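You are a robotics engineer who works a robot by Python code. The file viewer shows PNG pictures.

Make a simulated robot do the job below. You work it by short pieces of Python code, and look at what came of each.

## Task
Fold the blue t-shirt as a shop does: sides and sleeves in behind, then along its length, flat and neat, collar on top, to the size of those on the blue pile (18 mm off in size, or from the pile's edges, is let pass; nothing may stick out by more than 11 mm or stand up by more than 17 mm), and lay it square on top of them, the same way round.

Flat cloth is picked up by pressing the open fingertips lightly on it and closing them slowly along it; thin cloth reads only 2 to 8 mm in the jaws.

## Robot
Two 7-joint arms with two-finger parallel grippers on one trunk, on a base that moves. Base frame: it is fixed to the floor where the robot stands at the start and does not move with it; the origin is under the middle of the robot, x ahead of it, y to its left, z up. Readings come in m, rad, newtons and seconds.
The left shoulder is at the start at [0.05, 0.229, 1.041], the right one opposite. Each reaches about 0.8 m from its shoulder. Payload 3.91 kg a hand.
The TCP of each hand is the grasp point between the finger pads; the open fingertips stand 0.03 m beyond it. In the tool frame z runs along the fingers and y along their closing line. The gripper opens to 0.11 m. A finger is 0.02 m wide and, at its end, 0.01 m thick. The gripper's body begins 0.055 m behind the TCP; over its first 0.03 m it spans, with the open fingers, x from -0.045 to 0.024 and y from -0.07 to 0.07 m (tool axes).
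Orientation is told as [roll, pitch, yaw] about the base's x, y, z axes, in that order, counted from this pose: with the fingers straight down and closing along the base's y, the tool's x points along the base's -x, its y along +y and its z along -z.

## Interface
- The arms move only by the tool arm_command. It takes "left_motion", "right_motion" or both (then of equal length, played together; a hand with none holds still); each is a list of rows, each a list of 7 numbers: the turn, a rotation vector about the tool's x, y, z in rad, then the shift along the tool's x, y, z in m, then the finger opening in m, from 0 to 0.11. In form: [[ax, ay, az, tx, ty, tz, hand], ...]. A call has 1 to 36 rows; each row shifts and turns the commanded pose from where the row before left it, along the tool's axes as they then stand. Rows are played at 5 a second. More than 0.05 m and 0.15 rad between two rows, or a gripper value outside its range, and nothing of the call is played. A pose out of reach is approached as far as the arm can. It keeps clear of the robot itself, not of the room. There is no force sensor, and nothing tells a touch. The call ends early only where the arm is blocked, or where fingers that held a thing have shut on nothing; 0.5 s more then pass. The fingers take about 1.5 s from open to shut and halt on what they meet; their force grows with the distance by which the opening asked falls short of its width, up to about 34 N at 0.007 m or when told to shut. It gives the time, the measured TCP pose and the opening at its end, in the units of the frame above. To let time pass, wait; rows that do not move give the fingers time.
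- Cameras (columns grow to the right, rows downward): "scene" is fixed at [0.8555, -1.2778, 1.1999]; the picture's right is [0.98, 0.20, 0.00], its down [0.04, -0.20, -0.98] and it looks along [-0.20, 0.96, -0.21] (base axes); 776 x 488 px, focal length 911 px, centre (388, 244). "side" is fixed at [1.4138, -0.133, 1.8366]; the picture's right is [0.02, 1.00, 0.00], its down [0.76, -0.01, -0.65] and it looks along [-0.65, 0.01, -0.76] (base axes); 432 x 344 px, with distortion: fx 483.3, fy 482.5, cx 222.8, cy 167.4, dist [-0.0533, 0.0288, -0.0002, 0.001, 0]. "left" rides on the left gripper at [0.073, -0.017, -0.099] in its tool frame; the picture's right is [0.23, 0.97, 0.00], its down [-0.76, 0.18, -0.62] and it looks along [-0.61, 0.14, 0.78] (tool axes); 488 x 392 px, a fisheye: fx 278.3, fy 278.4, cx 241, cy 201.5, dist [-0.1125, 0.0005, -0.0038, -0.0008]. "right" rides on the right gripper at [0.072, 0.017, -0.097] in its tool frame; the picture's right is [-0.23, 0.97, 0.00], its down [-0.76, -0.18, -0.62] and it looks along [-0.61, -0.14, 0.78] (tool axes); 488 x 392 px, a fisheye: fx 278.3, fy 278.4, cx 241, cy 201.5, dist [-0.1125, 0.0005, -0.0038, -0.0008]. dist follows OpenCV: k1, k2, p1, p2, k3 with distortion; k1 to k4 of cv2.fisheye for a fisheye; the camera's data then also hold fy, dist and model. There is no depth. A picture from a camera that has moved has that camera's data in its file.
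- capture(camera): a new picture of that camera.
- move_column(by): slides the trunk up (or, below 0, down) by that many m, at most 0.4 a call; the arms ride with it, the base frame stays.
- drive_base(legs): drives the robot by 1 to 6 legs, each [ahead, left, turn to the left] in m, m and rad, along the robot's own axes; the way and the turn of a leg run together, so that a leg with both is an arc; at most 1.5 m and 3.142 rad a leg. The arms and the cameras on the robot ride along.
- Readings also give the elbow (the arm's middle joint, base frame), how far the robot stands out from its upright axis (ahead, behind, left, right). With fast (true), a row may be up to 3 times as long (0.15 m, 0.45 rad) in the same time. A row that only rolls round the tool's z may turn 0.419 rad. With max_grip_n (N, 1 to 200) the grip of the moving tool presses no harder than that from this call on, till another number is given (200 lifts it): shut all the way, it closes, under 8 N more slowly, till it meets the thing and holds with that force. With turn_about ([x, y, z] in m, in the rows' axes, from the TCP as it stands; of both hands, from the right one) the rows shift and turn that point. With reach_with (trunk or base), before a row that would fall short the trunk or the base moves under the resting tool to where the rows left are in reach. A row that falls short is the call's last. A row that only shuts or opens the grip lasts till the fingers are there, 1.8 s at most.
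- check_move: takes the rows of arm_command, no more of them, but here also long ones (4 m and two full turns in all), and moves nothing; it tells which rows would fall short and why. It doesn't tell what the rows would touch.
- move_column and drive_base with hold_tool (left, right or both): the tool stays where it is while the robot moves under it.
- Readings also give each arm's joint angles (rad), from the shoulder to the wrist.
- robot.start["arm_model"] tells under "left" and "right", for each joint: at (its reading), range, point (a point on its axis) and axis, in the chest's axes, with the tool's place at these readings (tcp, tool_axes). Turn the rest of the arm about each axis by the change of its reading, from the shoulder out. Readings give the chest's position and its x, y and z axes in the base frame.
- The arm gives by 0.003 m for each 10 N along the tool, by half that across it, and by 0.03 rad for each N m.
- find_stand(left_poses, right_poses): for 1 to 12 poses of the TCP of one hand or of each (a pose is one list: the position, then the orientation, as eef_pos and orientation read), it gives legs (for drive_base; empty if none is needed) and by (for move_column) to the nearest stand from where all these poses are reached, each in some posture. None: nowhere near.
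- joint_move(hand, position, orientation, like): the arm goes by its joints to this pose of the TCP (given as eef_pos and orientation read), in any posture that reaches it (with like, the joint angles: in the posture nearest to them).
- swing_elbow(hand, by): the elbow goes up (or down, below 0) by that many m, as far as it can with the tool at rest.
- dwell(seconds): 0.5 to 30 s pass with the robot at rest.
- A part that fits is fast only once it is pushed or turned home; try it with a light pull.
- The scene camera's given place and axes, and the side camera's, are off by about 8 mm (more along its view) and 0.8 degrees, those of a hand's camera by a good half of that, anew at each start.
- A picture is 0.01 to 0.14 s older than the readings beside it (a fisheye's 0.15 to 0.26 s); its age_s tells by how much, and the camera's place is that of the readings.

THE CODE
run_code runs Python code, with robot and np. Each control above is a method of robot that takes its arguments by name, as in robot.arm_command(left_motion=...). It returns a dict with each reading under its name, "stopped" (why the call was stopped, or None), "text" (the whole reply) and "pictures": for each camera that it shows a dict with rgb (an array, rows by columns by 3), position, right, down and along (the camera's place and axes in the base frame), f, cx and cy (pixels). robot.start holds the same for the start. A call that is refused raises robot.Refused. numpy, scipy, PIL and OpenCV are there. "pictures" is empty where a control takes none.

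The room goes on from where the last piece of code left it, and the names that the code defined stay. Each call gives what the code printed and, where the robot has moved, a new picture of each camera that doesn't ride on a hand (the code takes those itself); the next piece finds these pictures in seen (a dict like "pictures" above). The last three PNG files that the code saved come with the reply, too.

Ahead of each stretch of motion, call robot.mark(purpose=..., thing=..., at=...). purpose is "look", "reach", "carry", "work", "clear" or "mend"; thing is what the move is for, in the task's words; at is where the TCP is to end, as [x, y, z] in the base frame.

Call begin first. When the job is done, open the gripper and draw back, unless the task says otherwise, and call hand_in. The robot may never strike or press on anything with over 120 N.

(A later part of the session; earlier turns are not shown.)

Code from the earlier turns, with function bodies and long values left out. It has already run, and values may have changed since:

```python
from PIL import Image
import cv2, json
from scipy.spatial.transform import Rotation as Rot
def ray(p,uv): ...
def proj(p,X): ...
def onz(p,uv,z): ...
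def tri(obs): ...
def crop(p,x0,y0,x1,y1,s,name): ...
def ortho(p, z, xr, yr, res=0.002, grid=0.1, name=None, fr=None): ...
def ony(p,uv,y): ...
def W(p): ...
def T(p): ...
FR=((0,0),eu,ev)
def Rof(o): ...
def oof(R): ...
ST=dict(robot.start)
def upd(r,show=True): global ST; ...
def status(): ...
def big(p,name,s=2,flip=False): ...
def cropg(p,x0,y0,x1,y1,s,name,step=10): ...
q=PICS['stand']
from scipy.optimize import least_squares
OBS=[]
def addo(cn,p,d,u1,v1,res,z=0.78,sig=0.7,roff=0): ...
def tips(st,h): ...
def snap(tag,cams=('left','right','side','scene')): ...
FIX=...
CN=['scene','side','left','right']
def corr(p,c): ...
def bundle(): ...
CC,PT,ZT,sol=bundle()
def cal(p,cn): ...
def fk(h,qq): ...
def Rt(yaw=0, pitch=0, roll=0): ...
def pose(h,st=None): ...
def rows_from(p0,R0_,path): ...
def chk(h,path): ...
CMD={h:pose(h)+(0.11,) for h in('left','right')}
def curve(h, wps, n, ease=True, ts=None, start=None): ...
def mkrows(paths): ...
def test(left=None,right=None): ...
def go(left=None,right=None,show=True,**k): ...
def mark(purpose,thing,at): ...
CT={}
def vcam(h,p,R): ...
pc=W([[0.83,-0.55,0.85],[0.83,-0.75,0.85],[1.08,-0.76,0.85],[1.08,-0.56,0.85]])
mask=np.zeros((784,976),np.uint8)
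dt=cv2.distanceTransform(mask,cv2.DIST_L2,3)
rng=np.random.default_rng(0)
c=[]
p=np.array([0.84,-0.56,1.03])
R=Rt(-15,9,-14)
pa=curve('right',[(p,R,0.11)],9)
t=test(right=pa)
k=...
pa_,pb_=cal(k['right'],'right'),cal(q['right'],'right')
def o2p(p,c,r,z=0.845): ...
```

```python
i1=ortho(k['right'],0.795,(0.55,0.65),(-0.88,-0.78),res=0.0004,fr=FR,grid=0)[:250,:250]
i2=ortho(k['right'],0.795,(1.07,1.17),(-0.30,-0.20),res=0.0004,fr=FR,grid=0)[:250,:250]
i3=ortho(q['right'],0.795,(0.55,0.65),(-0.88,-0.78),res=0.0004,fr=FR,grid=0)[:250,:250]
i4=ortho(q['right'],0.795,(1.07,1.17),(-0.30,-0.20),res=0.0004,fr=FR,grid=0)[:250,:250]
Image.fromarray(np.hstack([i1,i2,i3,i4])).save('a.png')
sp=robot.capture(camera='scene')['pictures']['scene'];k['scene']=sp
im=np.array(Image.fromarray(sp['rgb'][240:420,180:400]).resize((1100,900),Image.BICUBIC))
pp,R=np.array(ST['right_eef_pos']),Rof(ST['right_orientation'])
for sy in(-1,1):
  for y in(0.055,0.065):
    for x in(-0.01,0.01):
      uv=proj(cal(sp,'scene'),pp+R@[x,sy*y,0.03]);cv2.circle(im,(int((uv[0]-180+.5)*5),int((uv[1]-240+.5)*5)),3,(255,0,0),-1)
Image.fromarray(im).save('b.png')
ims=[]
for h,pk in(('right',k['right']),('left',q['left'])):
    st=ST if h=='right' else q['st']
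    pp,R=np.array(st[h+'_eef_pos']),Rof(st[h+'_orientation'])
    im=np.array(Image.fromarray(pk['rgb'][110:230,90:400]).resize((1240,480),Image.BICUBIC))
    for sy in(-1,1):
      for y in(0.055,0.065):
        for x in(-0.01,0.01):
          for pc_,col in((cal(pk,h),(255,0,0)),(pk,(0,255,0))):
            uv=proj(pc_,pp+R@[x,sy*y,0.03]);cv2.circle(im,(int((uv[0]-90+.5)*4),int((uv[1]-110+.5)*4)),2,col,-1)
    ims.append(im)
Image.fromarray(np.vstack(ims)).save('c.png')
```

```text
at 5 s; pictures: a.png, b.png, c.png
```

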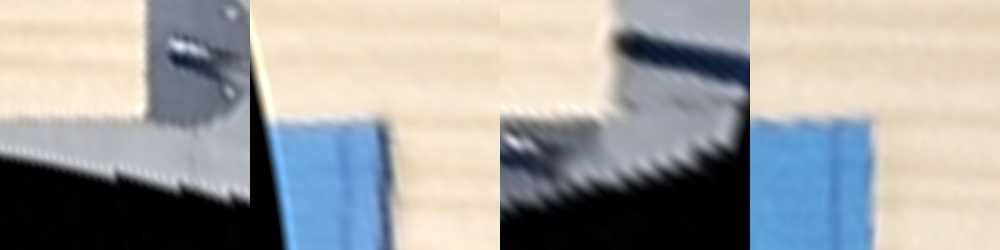

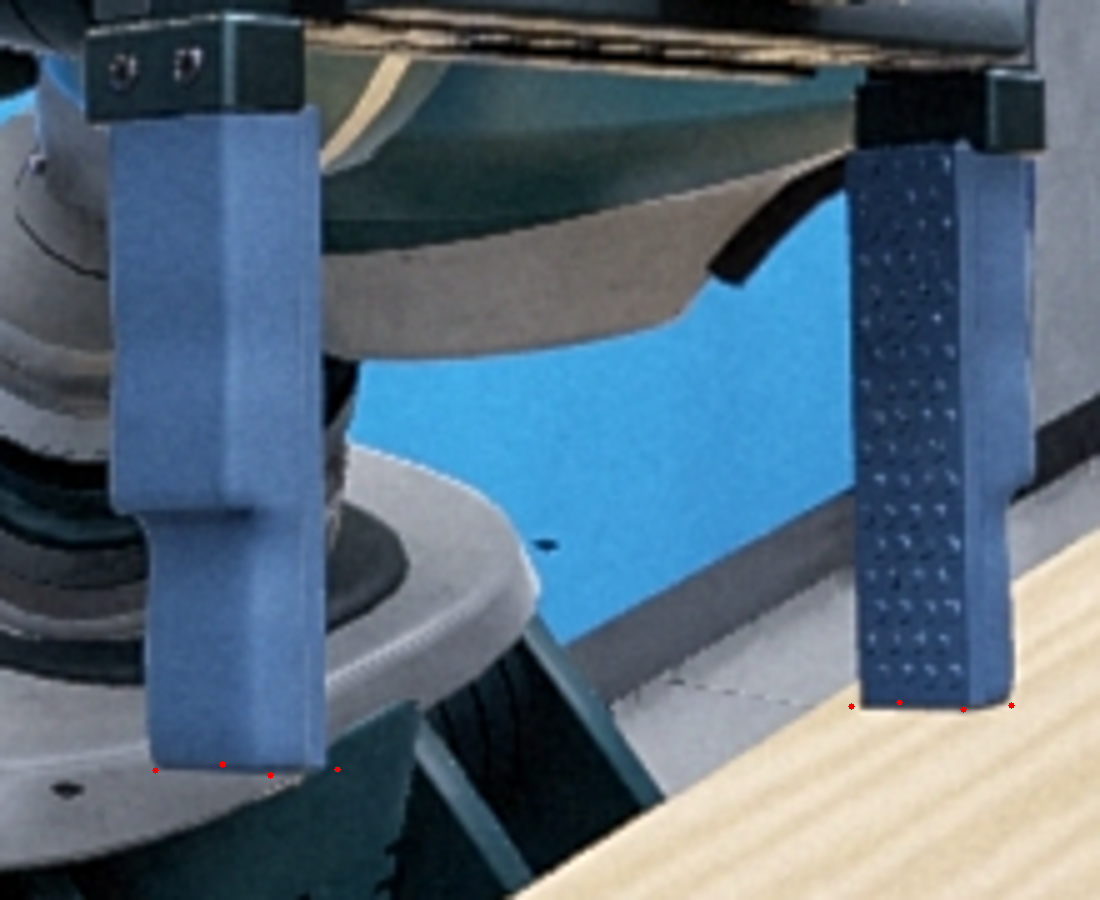

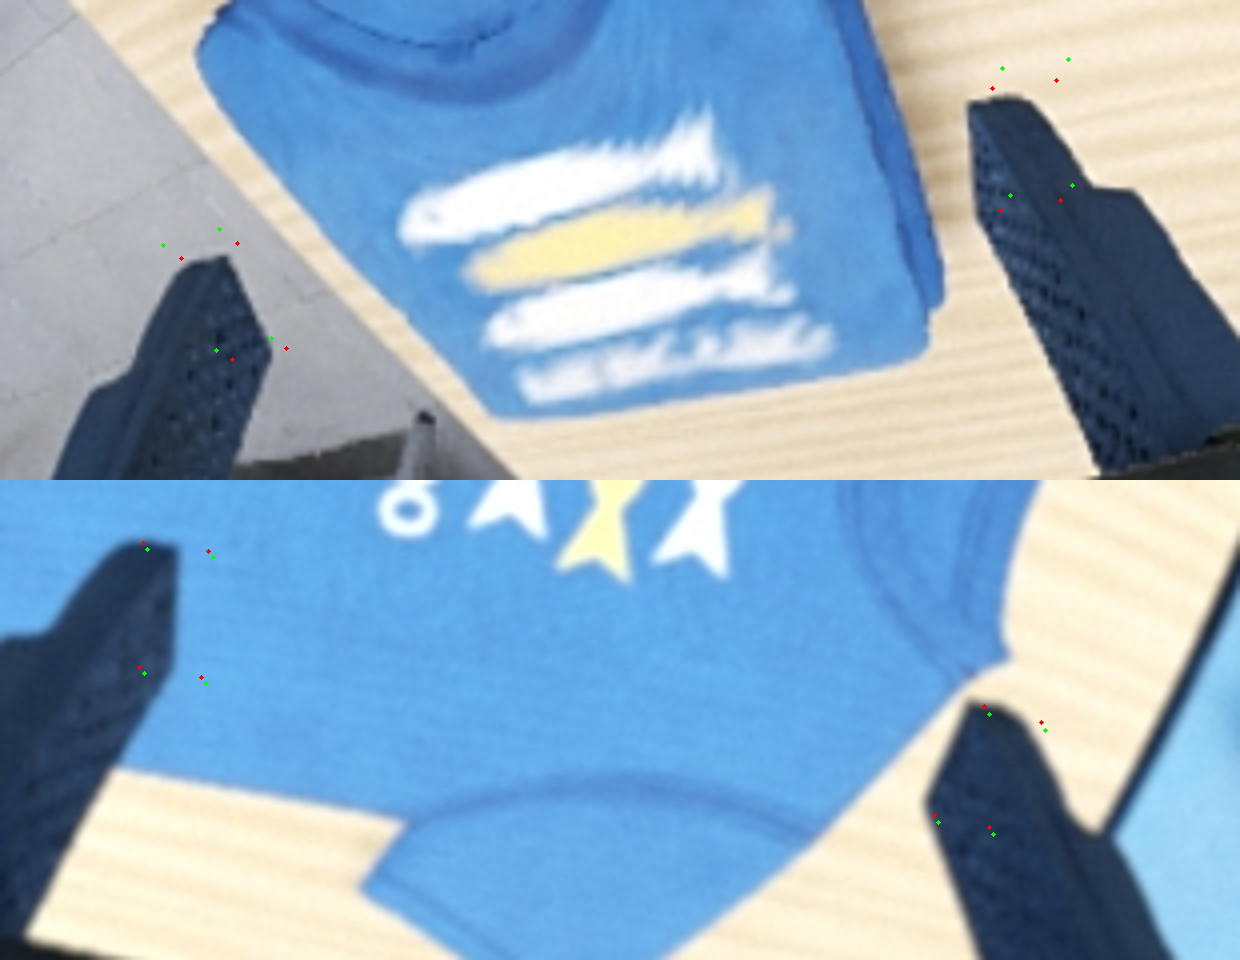

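```python
for h,pk,st,pts in(('right',k['right'],k['st'],[(228,255),(272,352),(966,100),(976,214)]),('left',q['left'],q['st'],[(180,66),(173,185),(970,220),(924,323)])):
    pp,R=np.array(st[h+'_eef_pos']),Rof(st[h+'_orientation'])
    pv=dict(pk);pv['position']=pp+R@CT[h][0];pv['right'],pv['down'],pv['along']=[R@x for x in CT[h][1:]]
    for (x,y),(c,r) in zip([(0.01,-0.055),(-0.01,-0.055),(0.01,0.055),(-0.01,0.055)],pts):
        FIX.append((h,pv,pp+R@[x,y,0.03],np.array([c/4+89.5,r/4+109.5]),0.8))
pp,R=np.array(k['st']['right_eef_pos']),Rof(k['st']['right_orientation'])
FIX.append(('scene',sp,pp+R@[0,-0.06,0.03],np.array([238/5+179.5,768/5+239.5]),5));FIX.append(('scene',sp,pp+R@[0,0.06,0.03],np.array([937/5+179.5,704/5+239.5]),5))
addo('right',k['right'],dict(T2=(146,121)),0.65,-0.78,0.0004,z=0.795)
addo('right',k['right'],dict(fh=(388-250,121)),1.17,-0.20,0.0004,z=0.795)
for nm,a,b in [('neckL',(357,815),(338,817)),('neckR',(615,831),(607,828)),('botL',(318,849),(263,843)),('botR',(547,866),(497,862)),('botC',(213,792),(145,783)),('collar',(510,608),(505,615)),('nose',(698,513),(689,520))]:
    OBS.append(('right',k['right'],'P'+nm,o2p(pa_,*a),0.8));OBS.append(('right',q['right'],'P'+nm,o2p(pb_,*b),0.8))
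def bundle(show=True):
    names=sorted({o[2] for o in OBS})
    pics=[];
    for o in OBS:
        if o[0] in('left','right') and not any(o[1] is p for p in pics): pics.append(o[1])
    x0=np.zeros(24+2+3*len(names)+6*len(pics));x0[24]=0.795;x0[25]=0.005
    for i,n in enumerate(names):
        o=[o for o in OBS if o[2]==n][0];x0[26+3*i:29+3*i]=T(onz(o[1],o[3],0.8)[0])
    k0=26+3*len(names)
    def f(x):
        C={c:x[6*i:6*i+6] for i,c in enumerate(CN)};res=[];cache={}
        for cn,p,n,uv,s in OBS:
            i=names.index(n);X=W(x[26+3*i:29+3*i])
            if id(p) not in cache:
                c=C[cn].copy()
                for j,pp in enumerate(pics):
                    if pp is p: c=c+x[k0+6*j:k0+6*j+6]
                cache[id(p)]=corr(p,c)
            res+=list((proj(cache[id(p)],X)-uv)/s)
        for cn,p,X,uv,s in FIX: res+=list((proj(corr(p,C[cn]),X)-uv)/s)
        for i,n in enumerate(names):
            if n[0]=='T': res.append((x[28+3*i]-x[24])/0.0002)
            elif n[0]=='e': res.append((x[28+3*i]-x[24]-x[25])/0.0005)
            elif n[:4]=='Pbot': res.append((x[28+3*i]-x[24]-0.002)/0.003)
            elif n[0]!='P': res.append((x[28+3*i]-x[24]-0.6*x[25])/0.001)
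        for c in CN:
            sp,sr=(0.006,0.009) if c in CN[:2] else (0.003,0.005)
            res+=list(C[c][:3]/sp)+list(C[c][3:]/sr)
        for j in range(len(pics)): res+=list(x[k0+6*j:k0+6*j+3]/0.002)+list(x[k0+6*j+3:k0+6*j+6]/0.004)
        res.append((x[25]-0.005)/0.002)
        return np.array(res)
    s=least_squares(f,x0,x_scale=0.01);x=s.x
    sd=np.sqrt(np.diag(np.linalg.inv(s.jac.T@s.jac)))
    print('cost',s.cost,len(s.fun),'z',x[24],sd[24],'cloth',x[25])
    C={c:x[6*i:6*i+6] for i,c in enumerate(CN)}
    for c in CN: print(c,C[c].round(4))
    PT={n:x[26+3*i:29+3*i] for i,n in enumerate(names)}
    if show:
        for n in names: print(n,PT[n].round(4))
    PC={id(p):x[k0+6*j:k0+6*j+6] for j,p in enumerate(pics)}
    print([v.round(4).tolist() for v in PC.values()])
    return C,PT,x[24],s,PC
CC,PT,ZT,sol,PC=bundle()
def cal(p,cn): return corr(p,CC[cn]+PC.get(id(p),0))
pa2=cal(k['right'],'right')
for z in (0.835,0.84):
  print(z,[T(onz(pa2,o2p(pa_,*c),z)[0])[:2].round(4).tolist() for c in [(357,815),(615,831),(253,720),(283,260),(320,197),(540,203),(765,235),(762,400),(760,700),(745,768),(262,742)]])
ortho(pa2,0.84,(0.76,1.16),(-0.86,-0.46),res=0.0004,name='b.png',fr=FR,grid=0.02)
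cropg(k['right'],130,35,335,225,5,'a.png')
```

```text
cost 32.199394016570125 255 z 0.7946212610656407 0.0015972390994349406 cloth 0.004614940927359844
scene [-0.0033 -0.0031  0.0101  0.0101 -0.0037 -0.0157]
side [-0.0024 -0.0062 -0.0024  0.001  -0.0071  0.0022]
left [ 0.0041  0.0018  0.0028 -0.0013 -0.0013  0.0022]
right [ 0.002  -0.0014 -0.0088  0.002   0.0004  0.0012]
PbotC [ 0.8579 -0.548   0.7958]
PbotL [ 0.8303 -0.5977  0.7982]
PbotR [ 0.8221 -0.7061  0.7968]
Pcollar [ 0.9093 -0.6541  0.8536]
PneckL [ 0.8338 -0.6006  0.8383]
PneckR [ 0.8246 -0.698   0.8496]
Pnose [ 0.9472 -0.7284  0.852 ]
T1 [0.5944 0.3349 0.7946]
T2 [ 0.5919 -0.8331  0.7946]
e1 [0.8886 0.1298 0.7992]
e2 [0.8984 0.0989 0.7992]
e3 [0.8885 0.0677 0.7992]
fa [1.1178 0.0481 0.7971]
fh [ 1.1164 -0.2457  0.7973]
fn [0.996  0.2541 0.7973]
fsl [1.1577 0.032  0.7976]
fst [1.2183 0.1296 0.7974]
na [0.7546 0.0474 0.7975]
nh [ 0.7556 -0.2445  0.7977]
nn [0.881  0.2551 0.7973]
nsl [0.7172 0.034  0.7977]
nst [0.6565 0.1341 0.7981]
[[-0.0009, -0.0008, -0.0012, 0.0014, -0.0002, -0.0008], [-0.0007, -0.0003, -0.0008, 0.0006, 0.0003, -0.0011], [-0.0006, 0.0006, -0.0003, -0.0006, -0.0021, -0.0013], [0.0001, 0.0003, -0.0009, -0.0003, -0.0018, 0.0004], [0.0001, -0.001, -0.0007, 0.0014, 0.0007, 0.0011]]
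0.835 [[0.8351, -0.6019], [0.8282, -0.709], [0.8747, -0.5587], [1.0657, -0.5715], [1.0918, -0.5869], [1.089, -0.6782], [1.0753, -0.7715], [1.0069, -0.7702], [0.8824, -0.7692], [0.8542, -0.763], [0.8655, -0.5625]]
0.84 [[0.8336, -0.6], [0.8268, -0.7052], [0.8725, -0.5577], [1.06, -0.5702], [1.0856, -0.5853], [1.0828, -0.675], [1.0695, -0.7665], [1.0023, -0.7652], [0.8801, -0.7643], [0.8524, -0.7581], [0.8635, -0.5613]]
at 5 s; pictures: b.png, a.png
```

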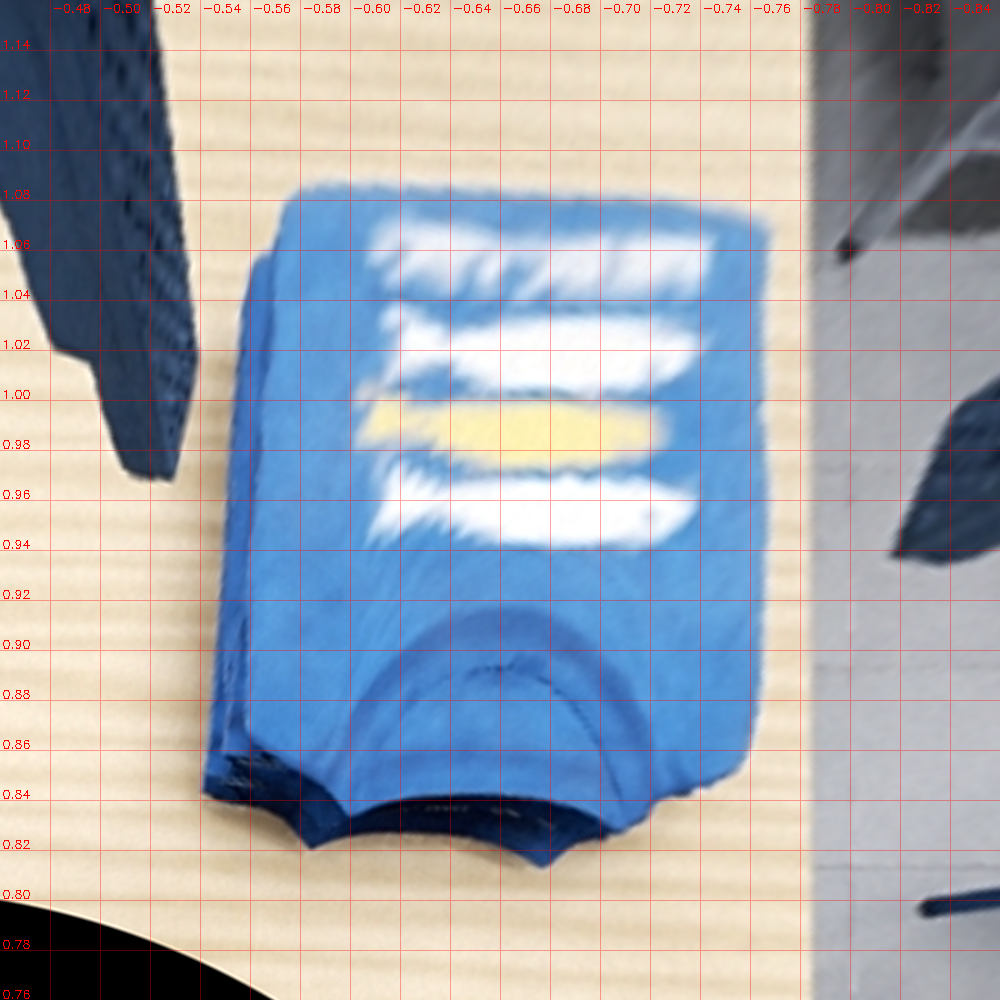

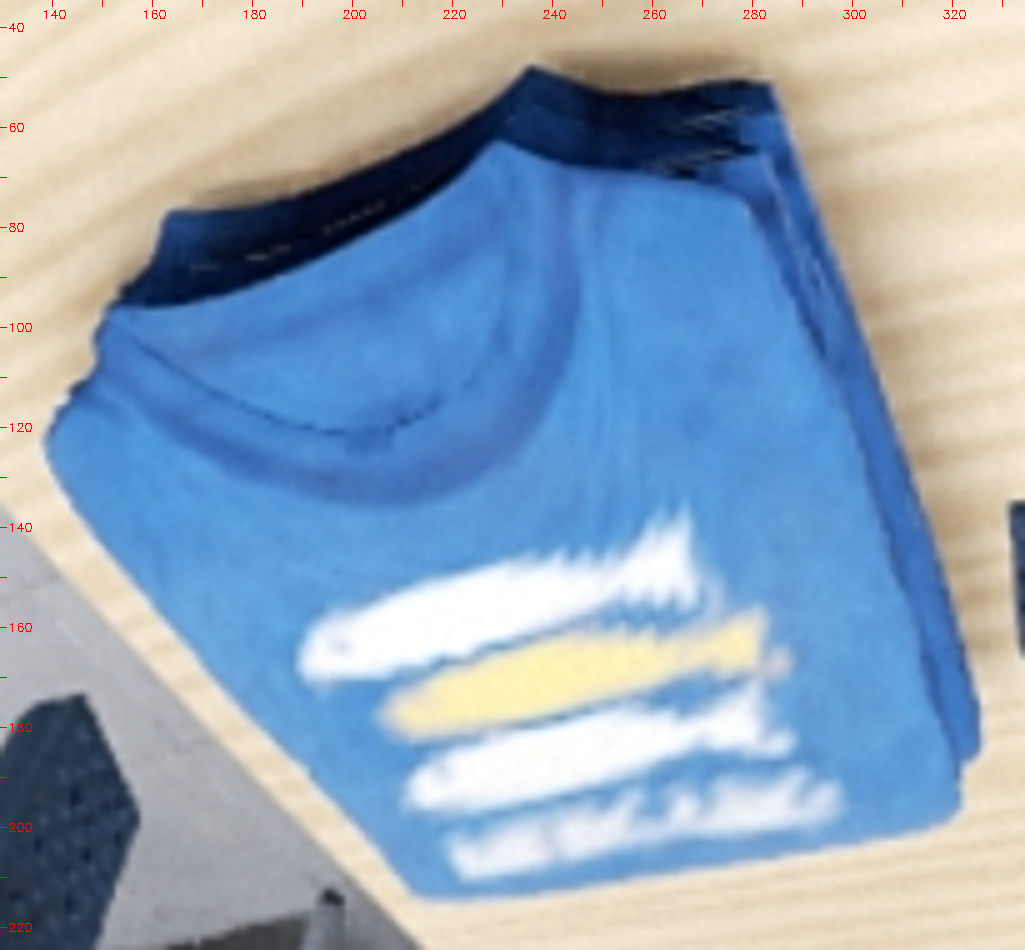

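```python
UC=0.936
gl=np.array([UC-0.103,0.203,0.0]);gr=np.array([UC-0.103,-0.226,0.0])
RL,RR=Rt(90),Rt(-90)
for h,g,R in(('left',gl,RL),('right',gr,RR)):
    lean=Rot.from_euler('y',-30,degrees=True).as_matrix()
    print(h,chk(h,[(g+[0,0,0.825],R,0.06),(g+[0.1,0,0.93],R,0.0),(g+[0.15,0,1.02],R,0),(g+[0.1,0,1.0],R,0),(g+[-0.06,0,0.83],lean@R,0)])[:300])
pl=curve('left',[(gl+[0.01,-0.01,0.91],Rt(80),0.065),(gl+[0,0,0.845],RL,0.06)],15)
pr_=curve('right',[(gr+[0,-0.04,0.91],Rt(-80),0.065),(gr+[0,0,0.845],RR,0.06)],15)
t=test(pl,pr_);print(t)
if t.startswith('every'):
    mark('reach','the blue t-shirt, near side',gr+[0,0,0.825])
    go(pl,pr_)
    k=snap('pre1')
    big(k['left'],'a.png');big(k['right'],'b.png');cropg(k['scene'],380,330,620,488,5,'c.png')
```

```text
left left hand would fall short: row 5 (row 5: joint 4 at its end (1 is at the shoulder); short by 0.045 m and 0.105 rad; the last pose is in reach with the trunk moved by 0.1 m; with reach_with the robot looks for a place from which the rows are in reach)
right right hand would fall short: row 5 (row 5: joint 4 at its end (1 is at the shoulder); short by 0.046 m and 0.105 rad; the last pose is in reach with the trunk moved by 0.1 m; with reach_with the robot looks for a place from which the rows are in reach)
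every row is in reach
t 8.7 stopped None base [0.4524 0.0054] -0.0006 chest [0.4504 0.0044 1.042 ]
  left [0.8327 0.2029 0.8447] [ 0.   0.1 90.1] grip 0.0596 q [2.072, 0.838, -2.187, 2.121, -1.396, 1.21, -0.419] elb [0.699 0.452 1.137]
  right [ 0.8338 -0.226   0.8446] [  0.   -0.3 -89.9] grip 0.0605 q [-0.794, 2.396, 0.585, 2.117, -1.248, 0.99, -0.579] elb [ 0.68  -0.427  1.195]
  err left [-0.3 -0.1 -0.3] mm [-0.11 -0.    0.09]
  err right [ 0.8  0.  -0.4] mm [-0.29 -0.    0.12]
["left joints allow a turn about the tool's z of: [2.618, -3.491]", "right joints allow a turn about the tool's z of: [3.665, -2.443]"]
at 9 s; pictures: scene, side, a.png, b.png, c.png
```

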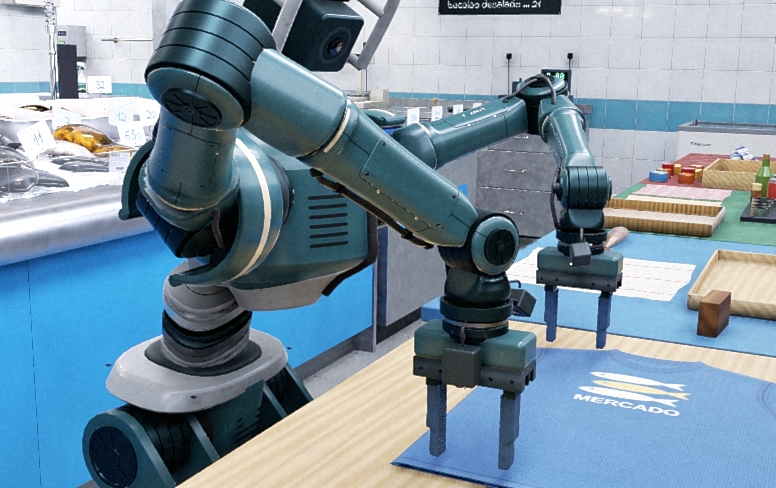

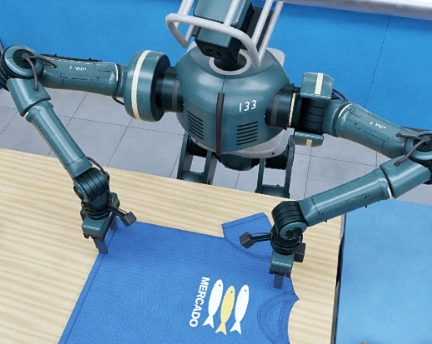

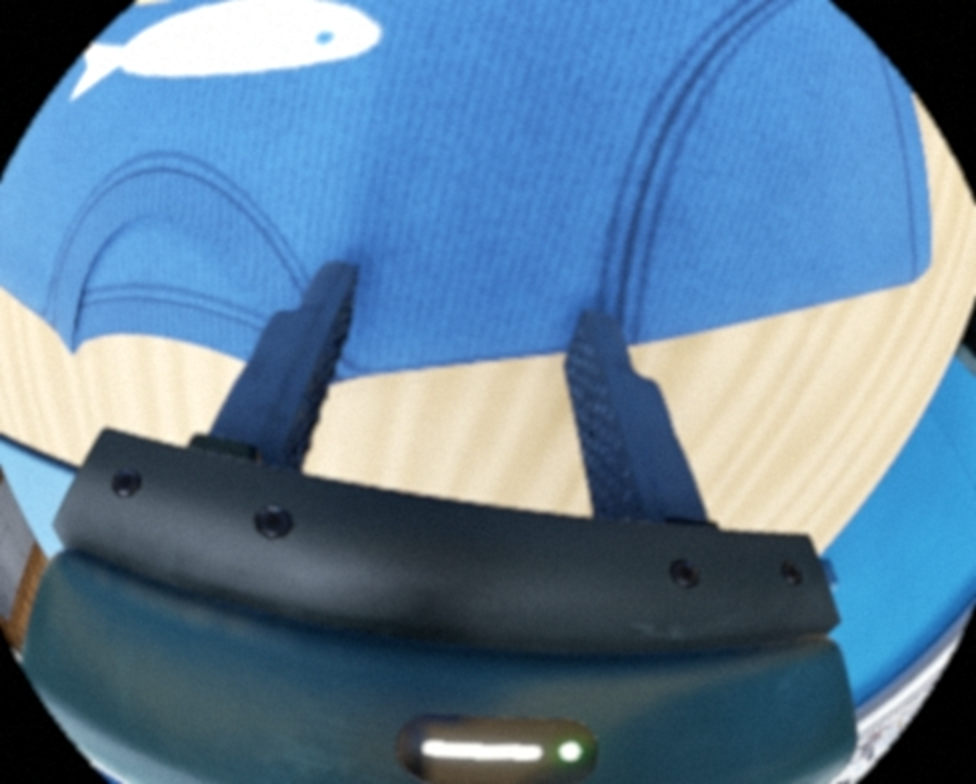

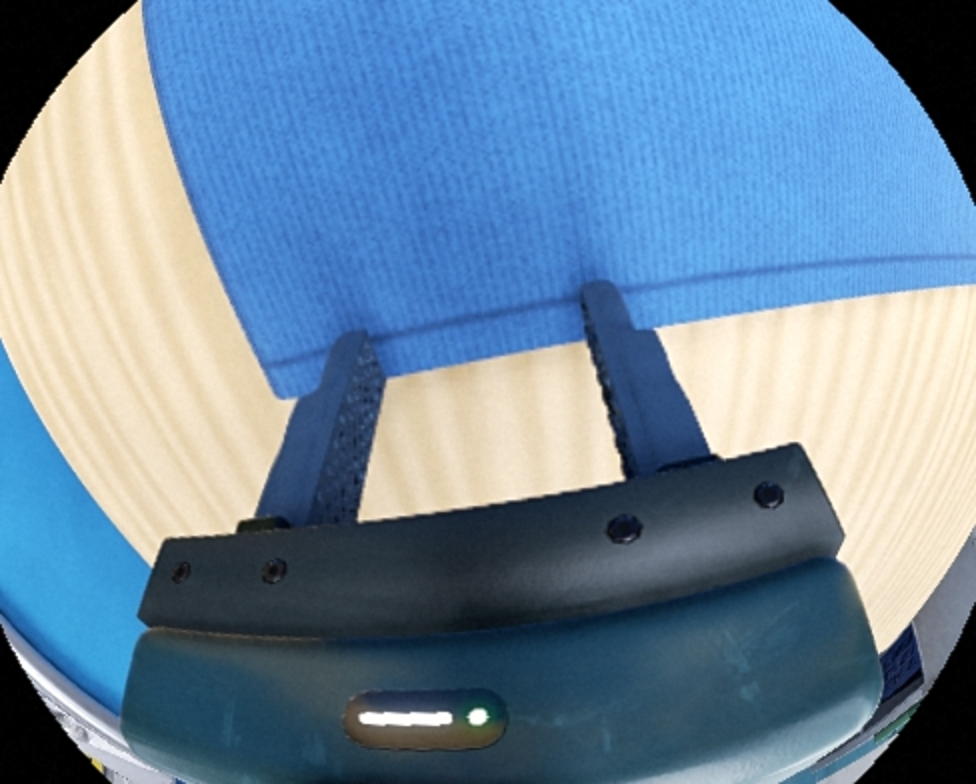

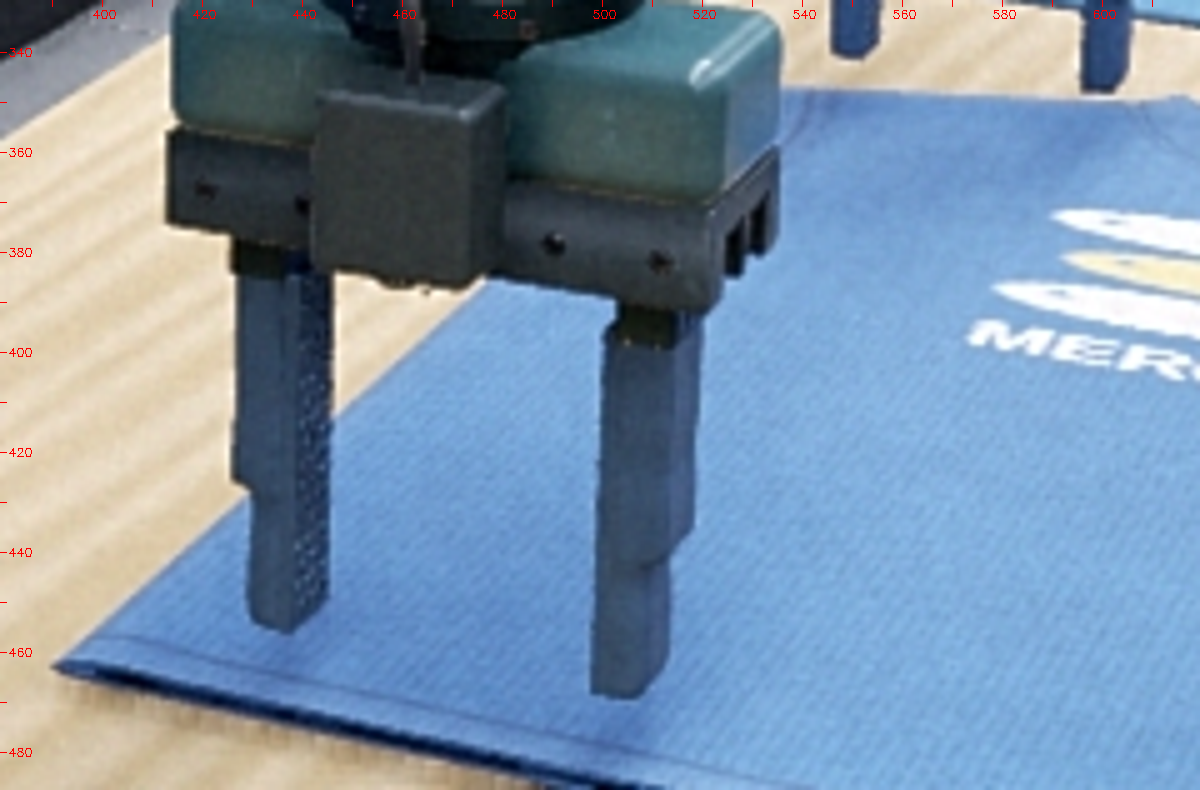

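```python
def draw(im,pts,u1,v1,res,col=(255,0,0),r=3):
    for p in pts: cv2.circle(im,(int(round((v1-p[1])/res)),int(round((u1-p[0])/res))),r,col,-1)
def foot(h,st=None):
    p,R=pose(h,st);w=(st or ST)[h+'_grip_width']/2
    return [p+R@[x,s*y,0.03] for s in(-1,1) for y in(w,w+0.01) for x in(-0.01,0.01)]
a=ortho(cal(k['left'],'left'),0.798,(0.63,1.02),(0.08,0.30),res=0.0004,fr=FR,grid=0.02);draw(a,PT.values(),1.02,0.30,0.0004);draw(a,foot('left'),1.02,0.30,0.0004,(0,255,0))
b=ortho(cal(k['right'],'right'),0.798,(0.63,1.02),(-0.30,-0.10),res=0.0004,fr=FR,grid=0.02);draw(b,PT.values(),1.02,-0.10,0.0004);draw(b,foot('right'),1.02,-0.10,0.0004,(0,255,0))
Image.fromarray(np.hstack([a,b])).save('a.png')
im=np.array(Image.fromarray(k['scene']['rgb'][320:488,400:640]).resize((1200,840),Image.BICUBIC))
for X in foot('left')+foot('right'):
    uv=proj(cal(k['scene'],'scene'),W(X));cv2.circle(im,(int((uv[0]-400+.5)*5),int((uv[1]-320+.5)*5)),3,(255,0,0),-1)
Image.fromarray(im).save('b.png')
```

```text
at 9 s; pictures: a.png, b.png
```

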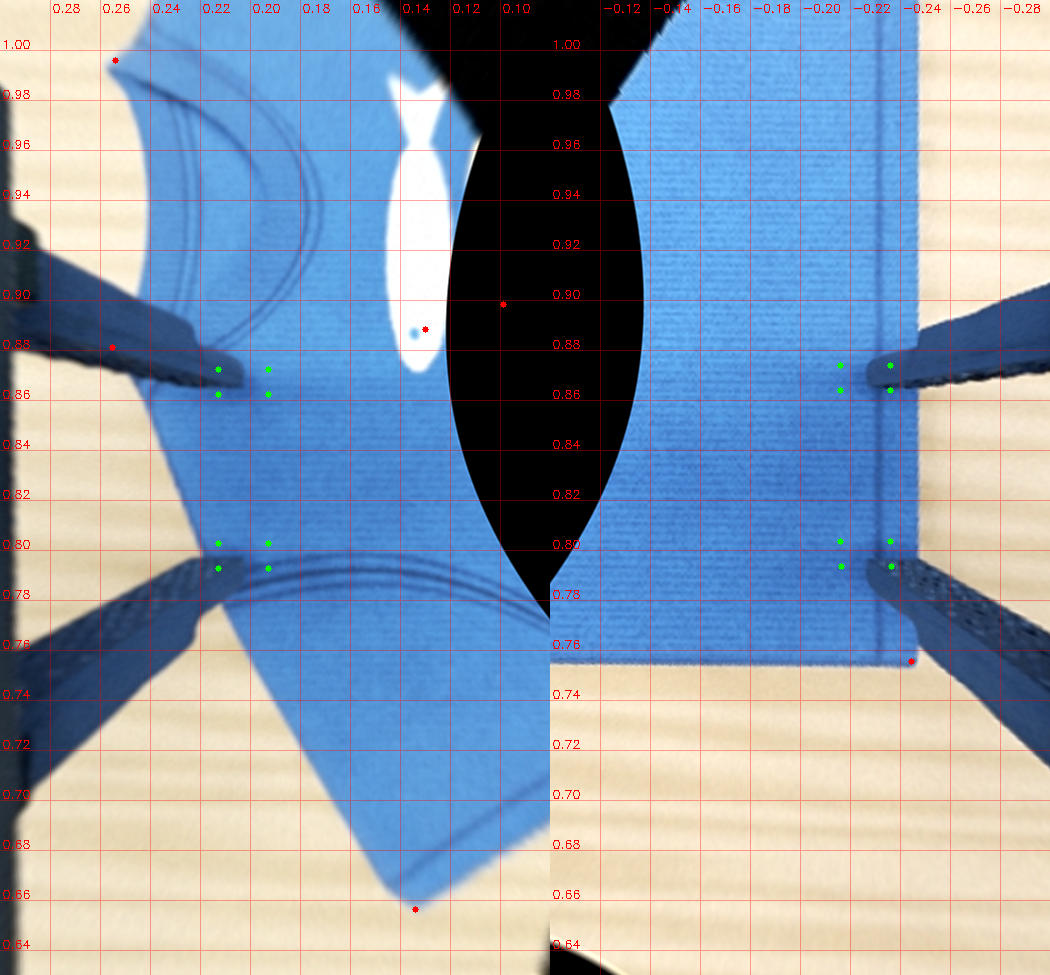

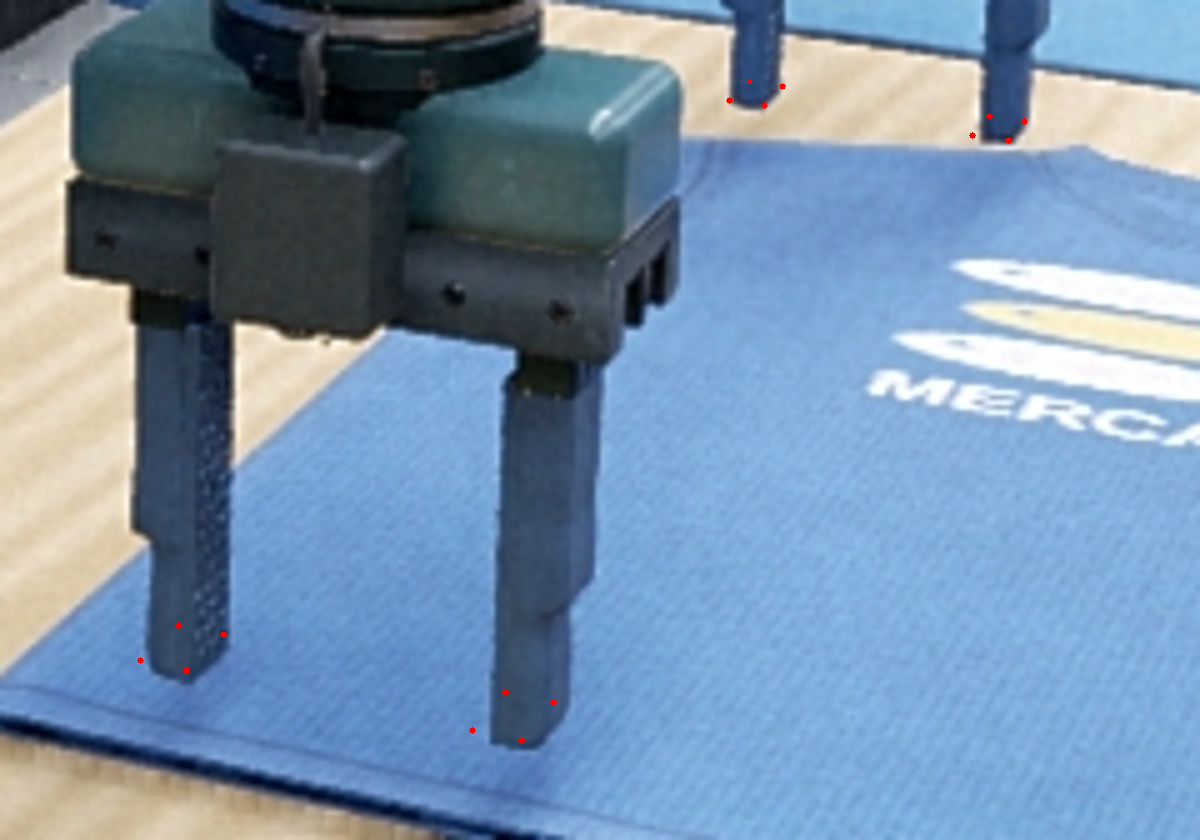

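```python
gl[:2]=[0.832,0.205];gr[:2]=[0.833,-0.228]
pl=curve('left',[(gl+[0,0,0.824],RL,0.06)],5);pr_=curve('right',[(gr+[0,0,0.824],RR,0.06)],5)
go(pl,pr_)
k=snap('press1')
big(k['left'],'a.png');big(k['right'],'b.png');cropg(k['scene'],380,330,620,488,5,'c.png')
```

```text
t 10.6 stopped None base [0.4524 0.0054] -0.0006 chest [0.4493 0.0048 1.0419]
  left [0.8326 0.2043 0.8288] [ 0.1  0.2 90. ] grip 0.0596 q [2.018, 0.843, -2.183, 2.114, -1.443, 1.194, -0.414] elb [0.703 0.454 1.126]
  right [ 0.8341 -0.2269  0.8301] [  0.1  -0.1 -89.8] grip 0.0605 q [-0.831, 2.405, 0.567, 2.11, -1.279, 0.953, -0.571] elb [ 0.685 -0.426  1.189]
  err left [ 0.6 -0.7  4.8] mm [-0.17  0.11  0.03]
  err right [1.1 1.1 6.1] mm [-0.11 -0.11  0.18]
["left joints allow a turn about the tool's z of: [2.618, -3.491]", "right joints allow a turn about the tool's z of: [3.665, -2.443]"]
at 11 s; pictures: scene, side, a.png, b.png, c.png
```

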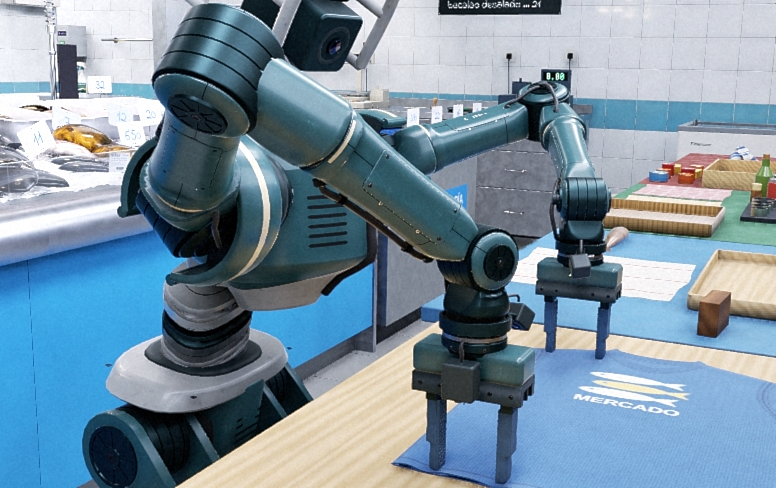

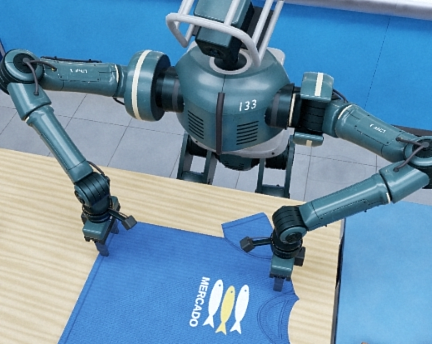

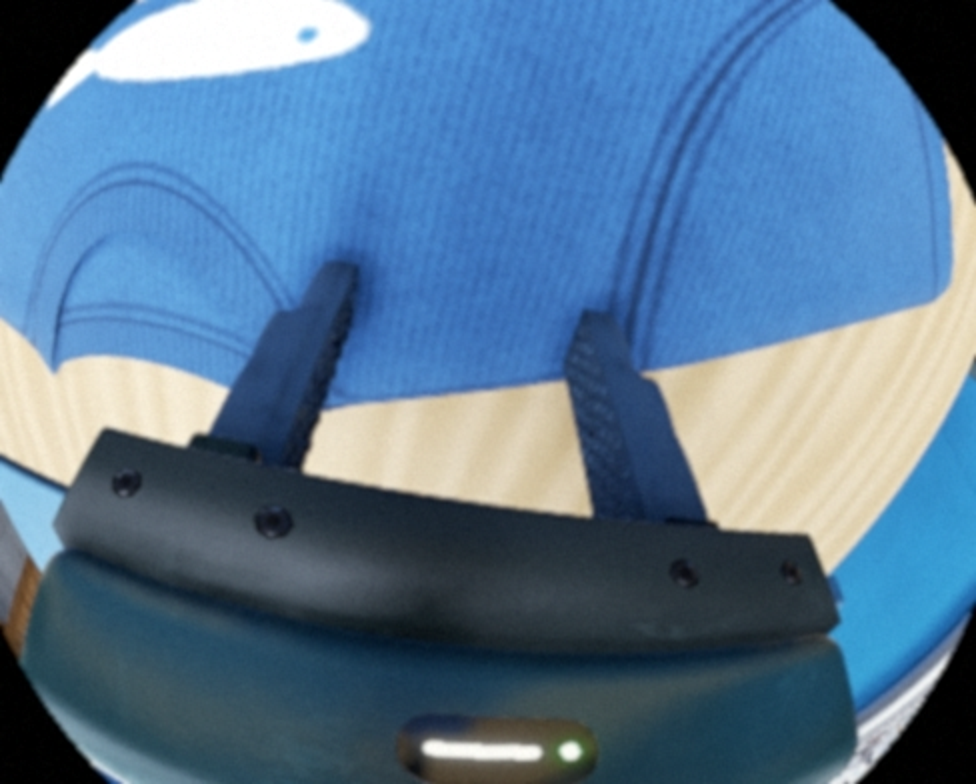

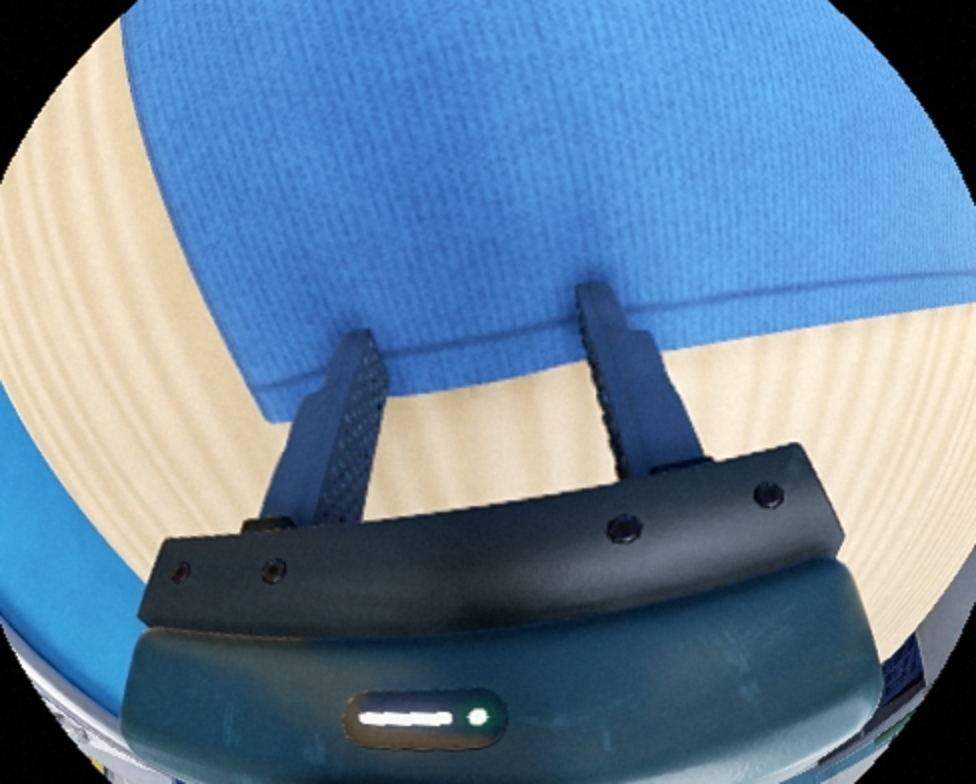

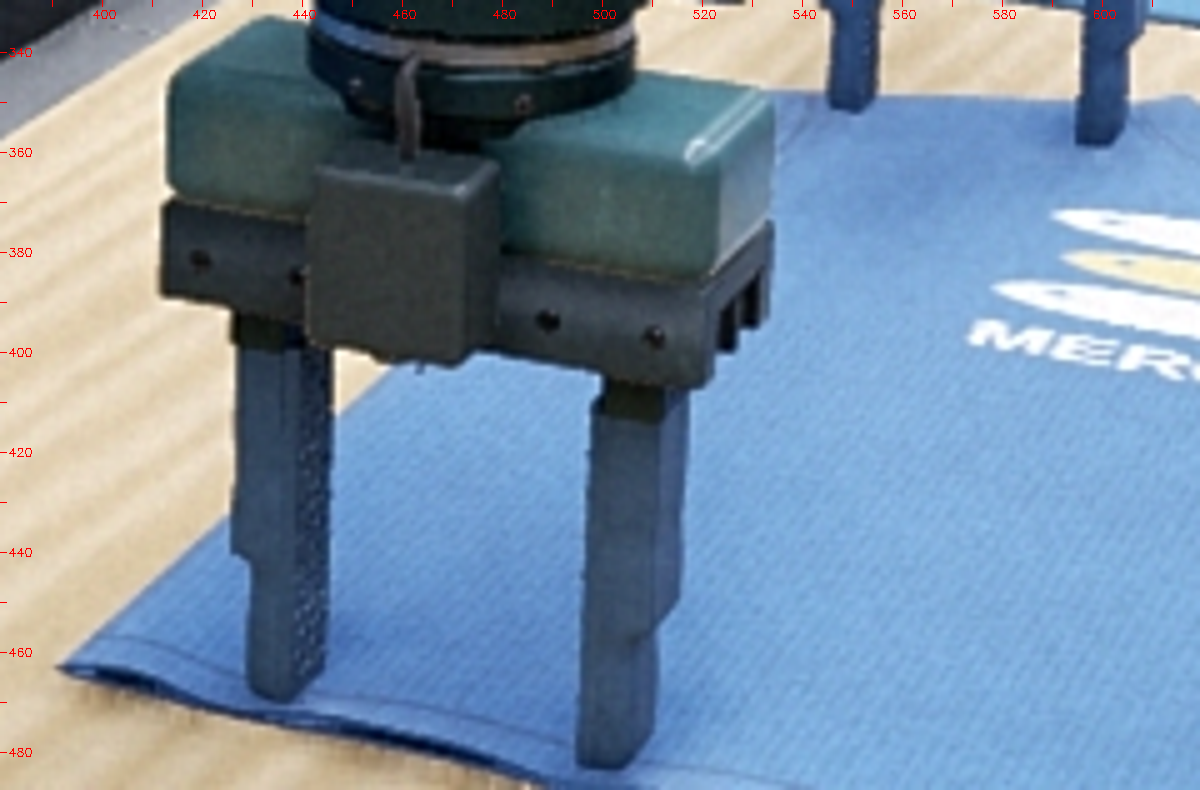

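```python
gs=list(np.linspace(0.055,0,12))+[0,0]
pl=[(gl+[0,0,0.826],RL,g) for g in gs];pr_=[(gr+[0,0,0.827],RR,g) for g in gs]
go(pl,pr_)
k=snap('pinch1')
big(k['left'],'a.png');big(k['right'],'b.png');cropg(k['scene'],380,330,620,488,5,'c.png')
```

```text
t 15.8 stopped None base [0.4524 0.0054] -0.0006 chest [0.4497 0.0046 1.0418]
  left [0.833  0.2043 0.829 ] [-0.2  0.1 90. ] grip 0.0048 q [2.018, 0.843, -2.182, 2.117, -1.449, 1.196, -0.408] elb [0.703 0.454 1.126]
  right [ 0.8335 -0.2274  0.8304] [  0.3   0.1 -90.2] grip 0.0039 q [-0.824, 2.4, 0.564, 2.117, -1.285, 0.946, -0.562] elb [ 0.684 -0.426  1.19 ]
  err left [ 1.  -0.7  3. ] mm [-0.11 -0.17 -0.02]
  err right [0.5 0.6 3.4] mm [ 0.11 -0.29 -0.22]
["left joints allow a turn about the tool's z of: [2.618, -3.491]", "right joints allow a turn about the tool's z of: [3.665, -2.443]"]
at 16 s; pictures: scene, side, a.png, b.png, c.png
```

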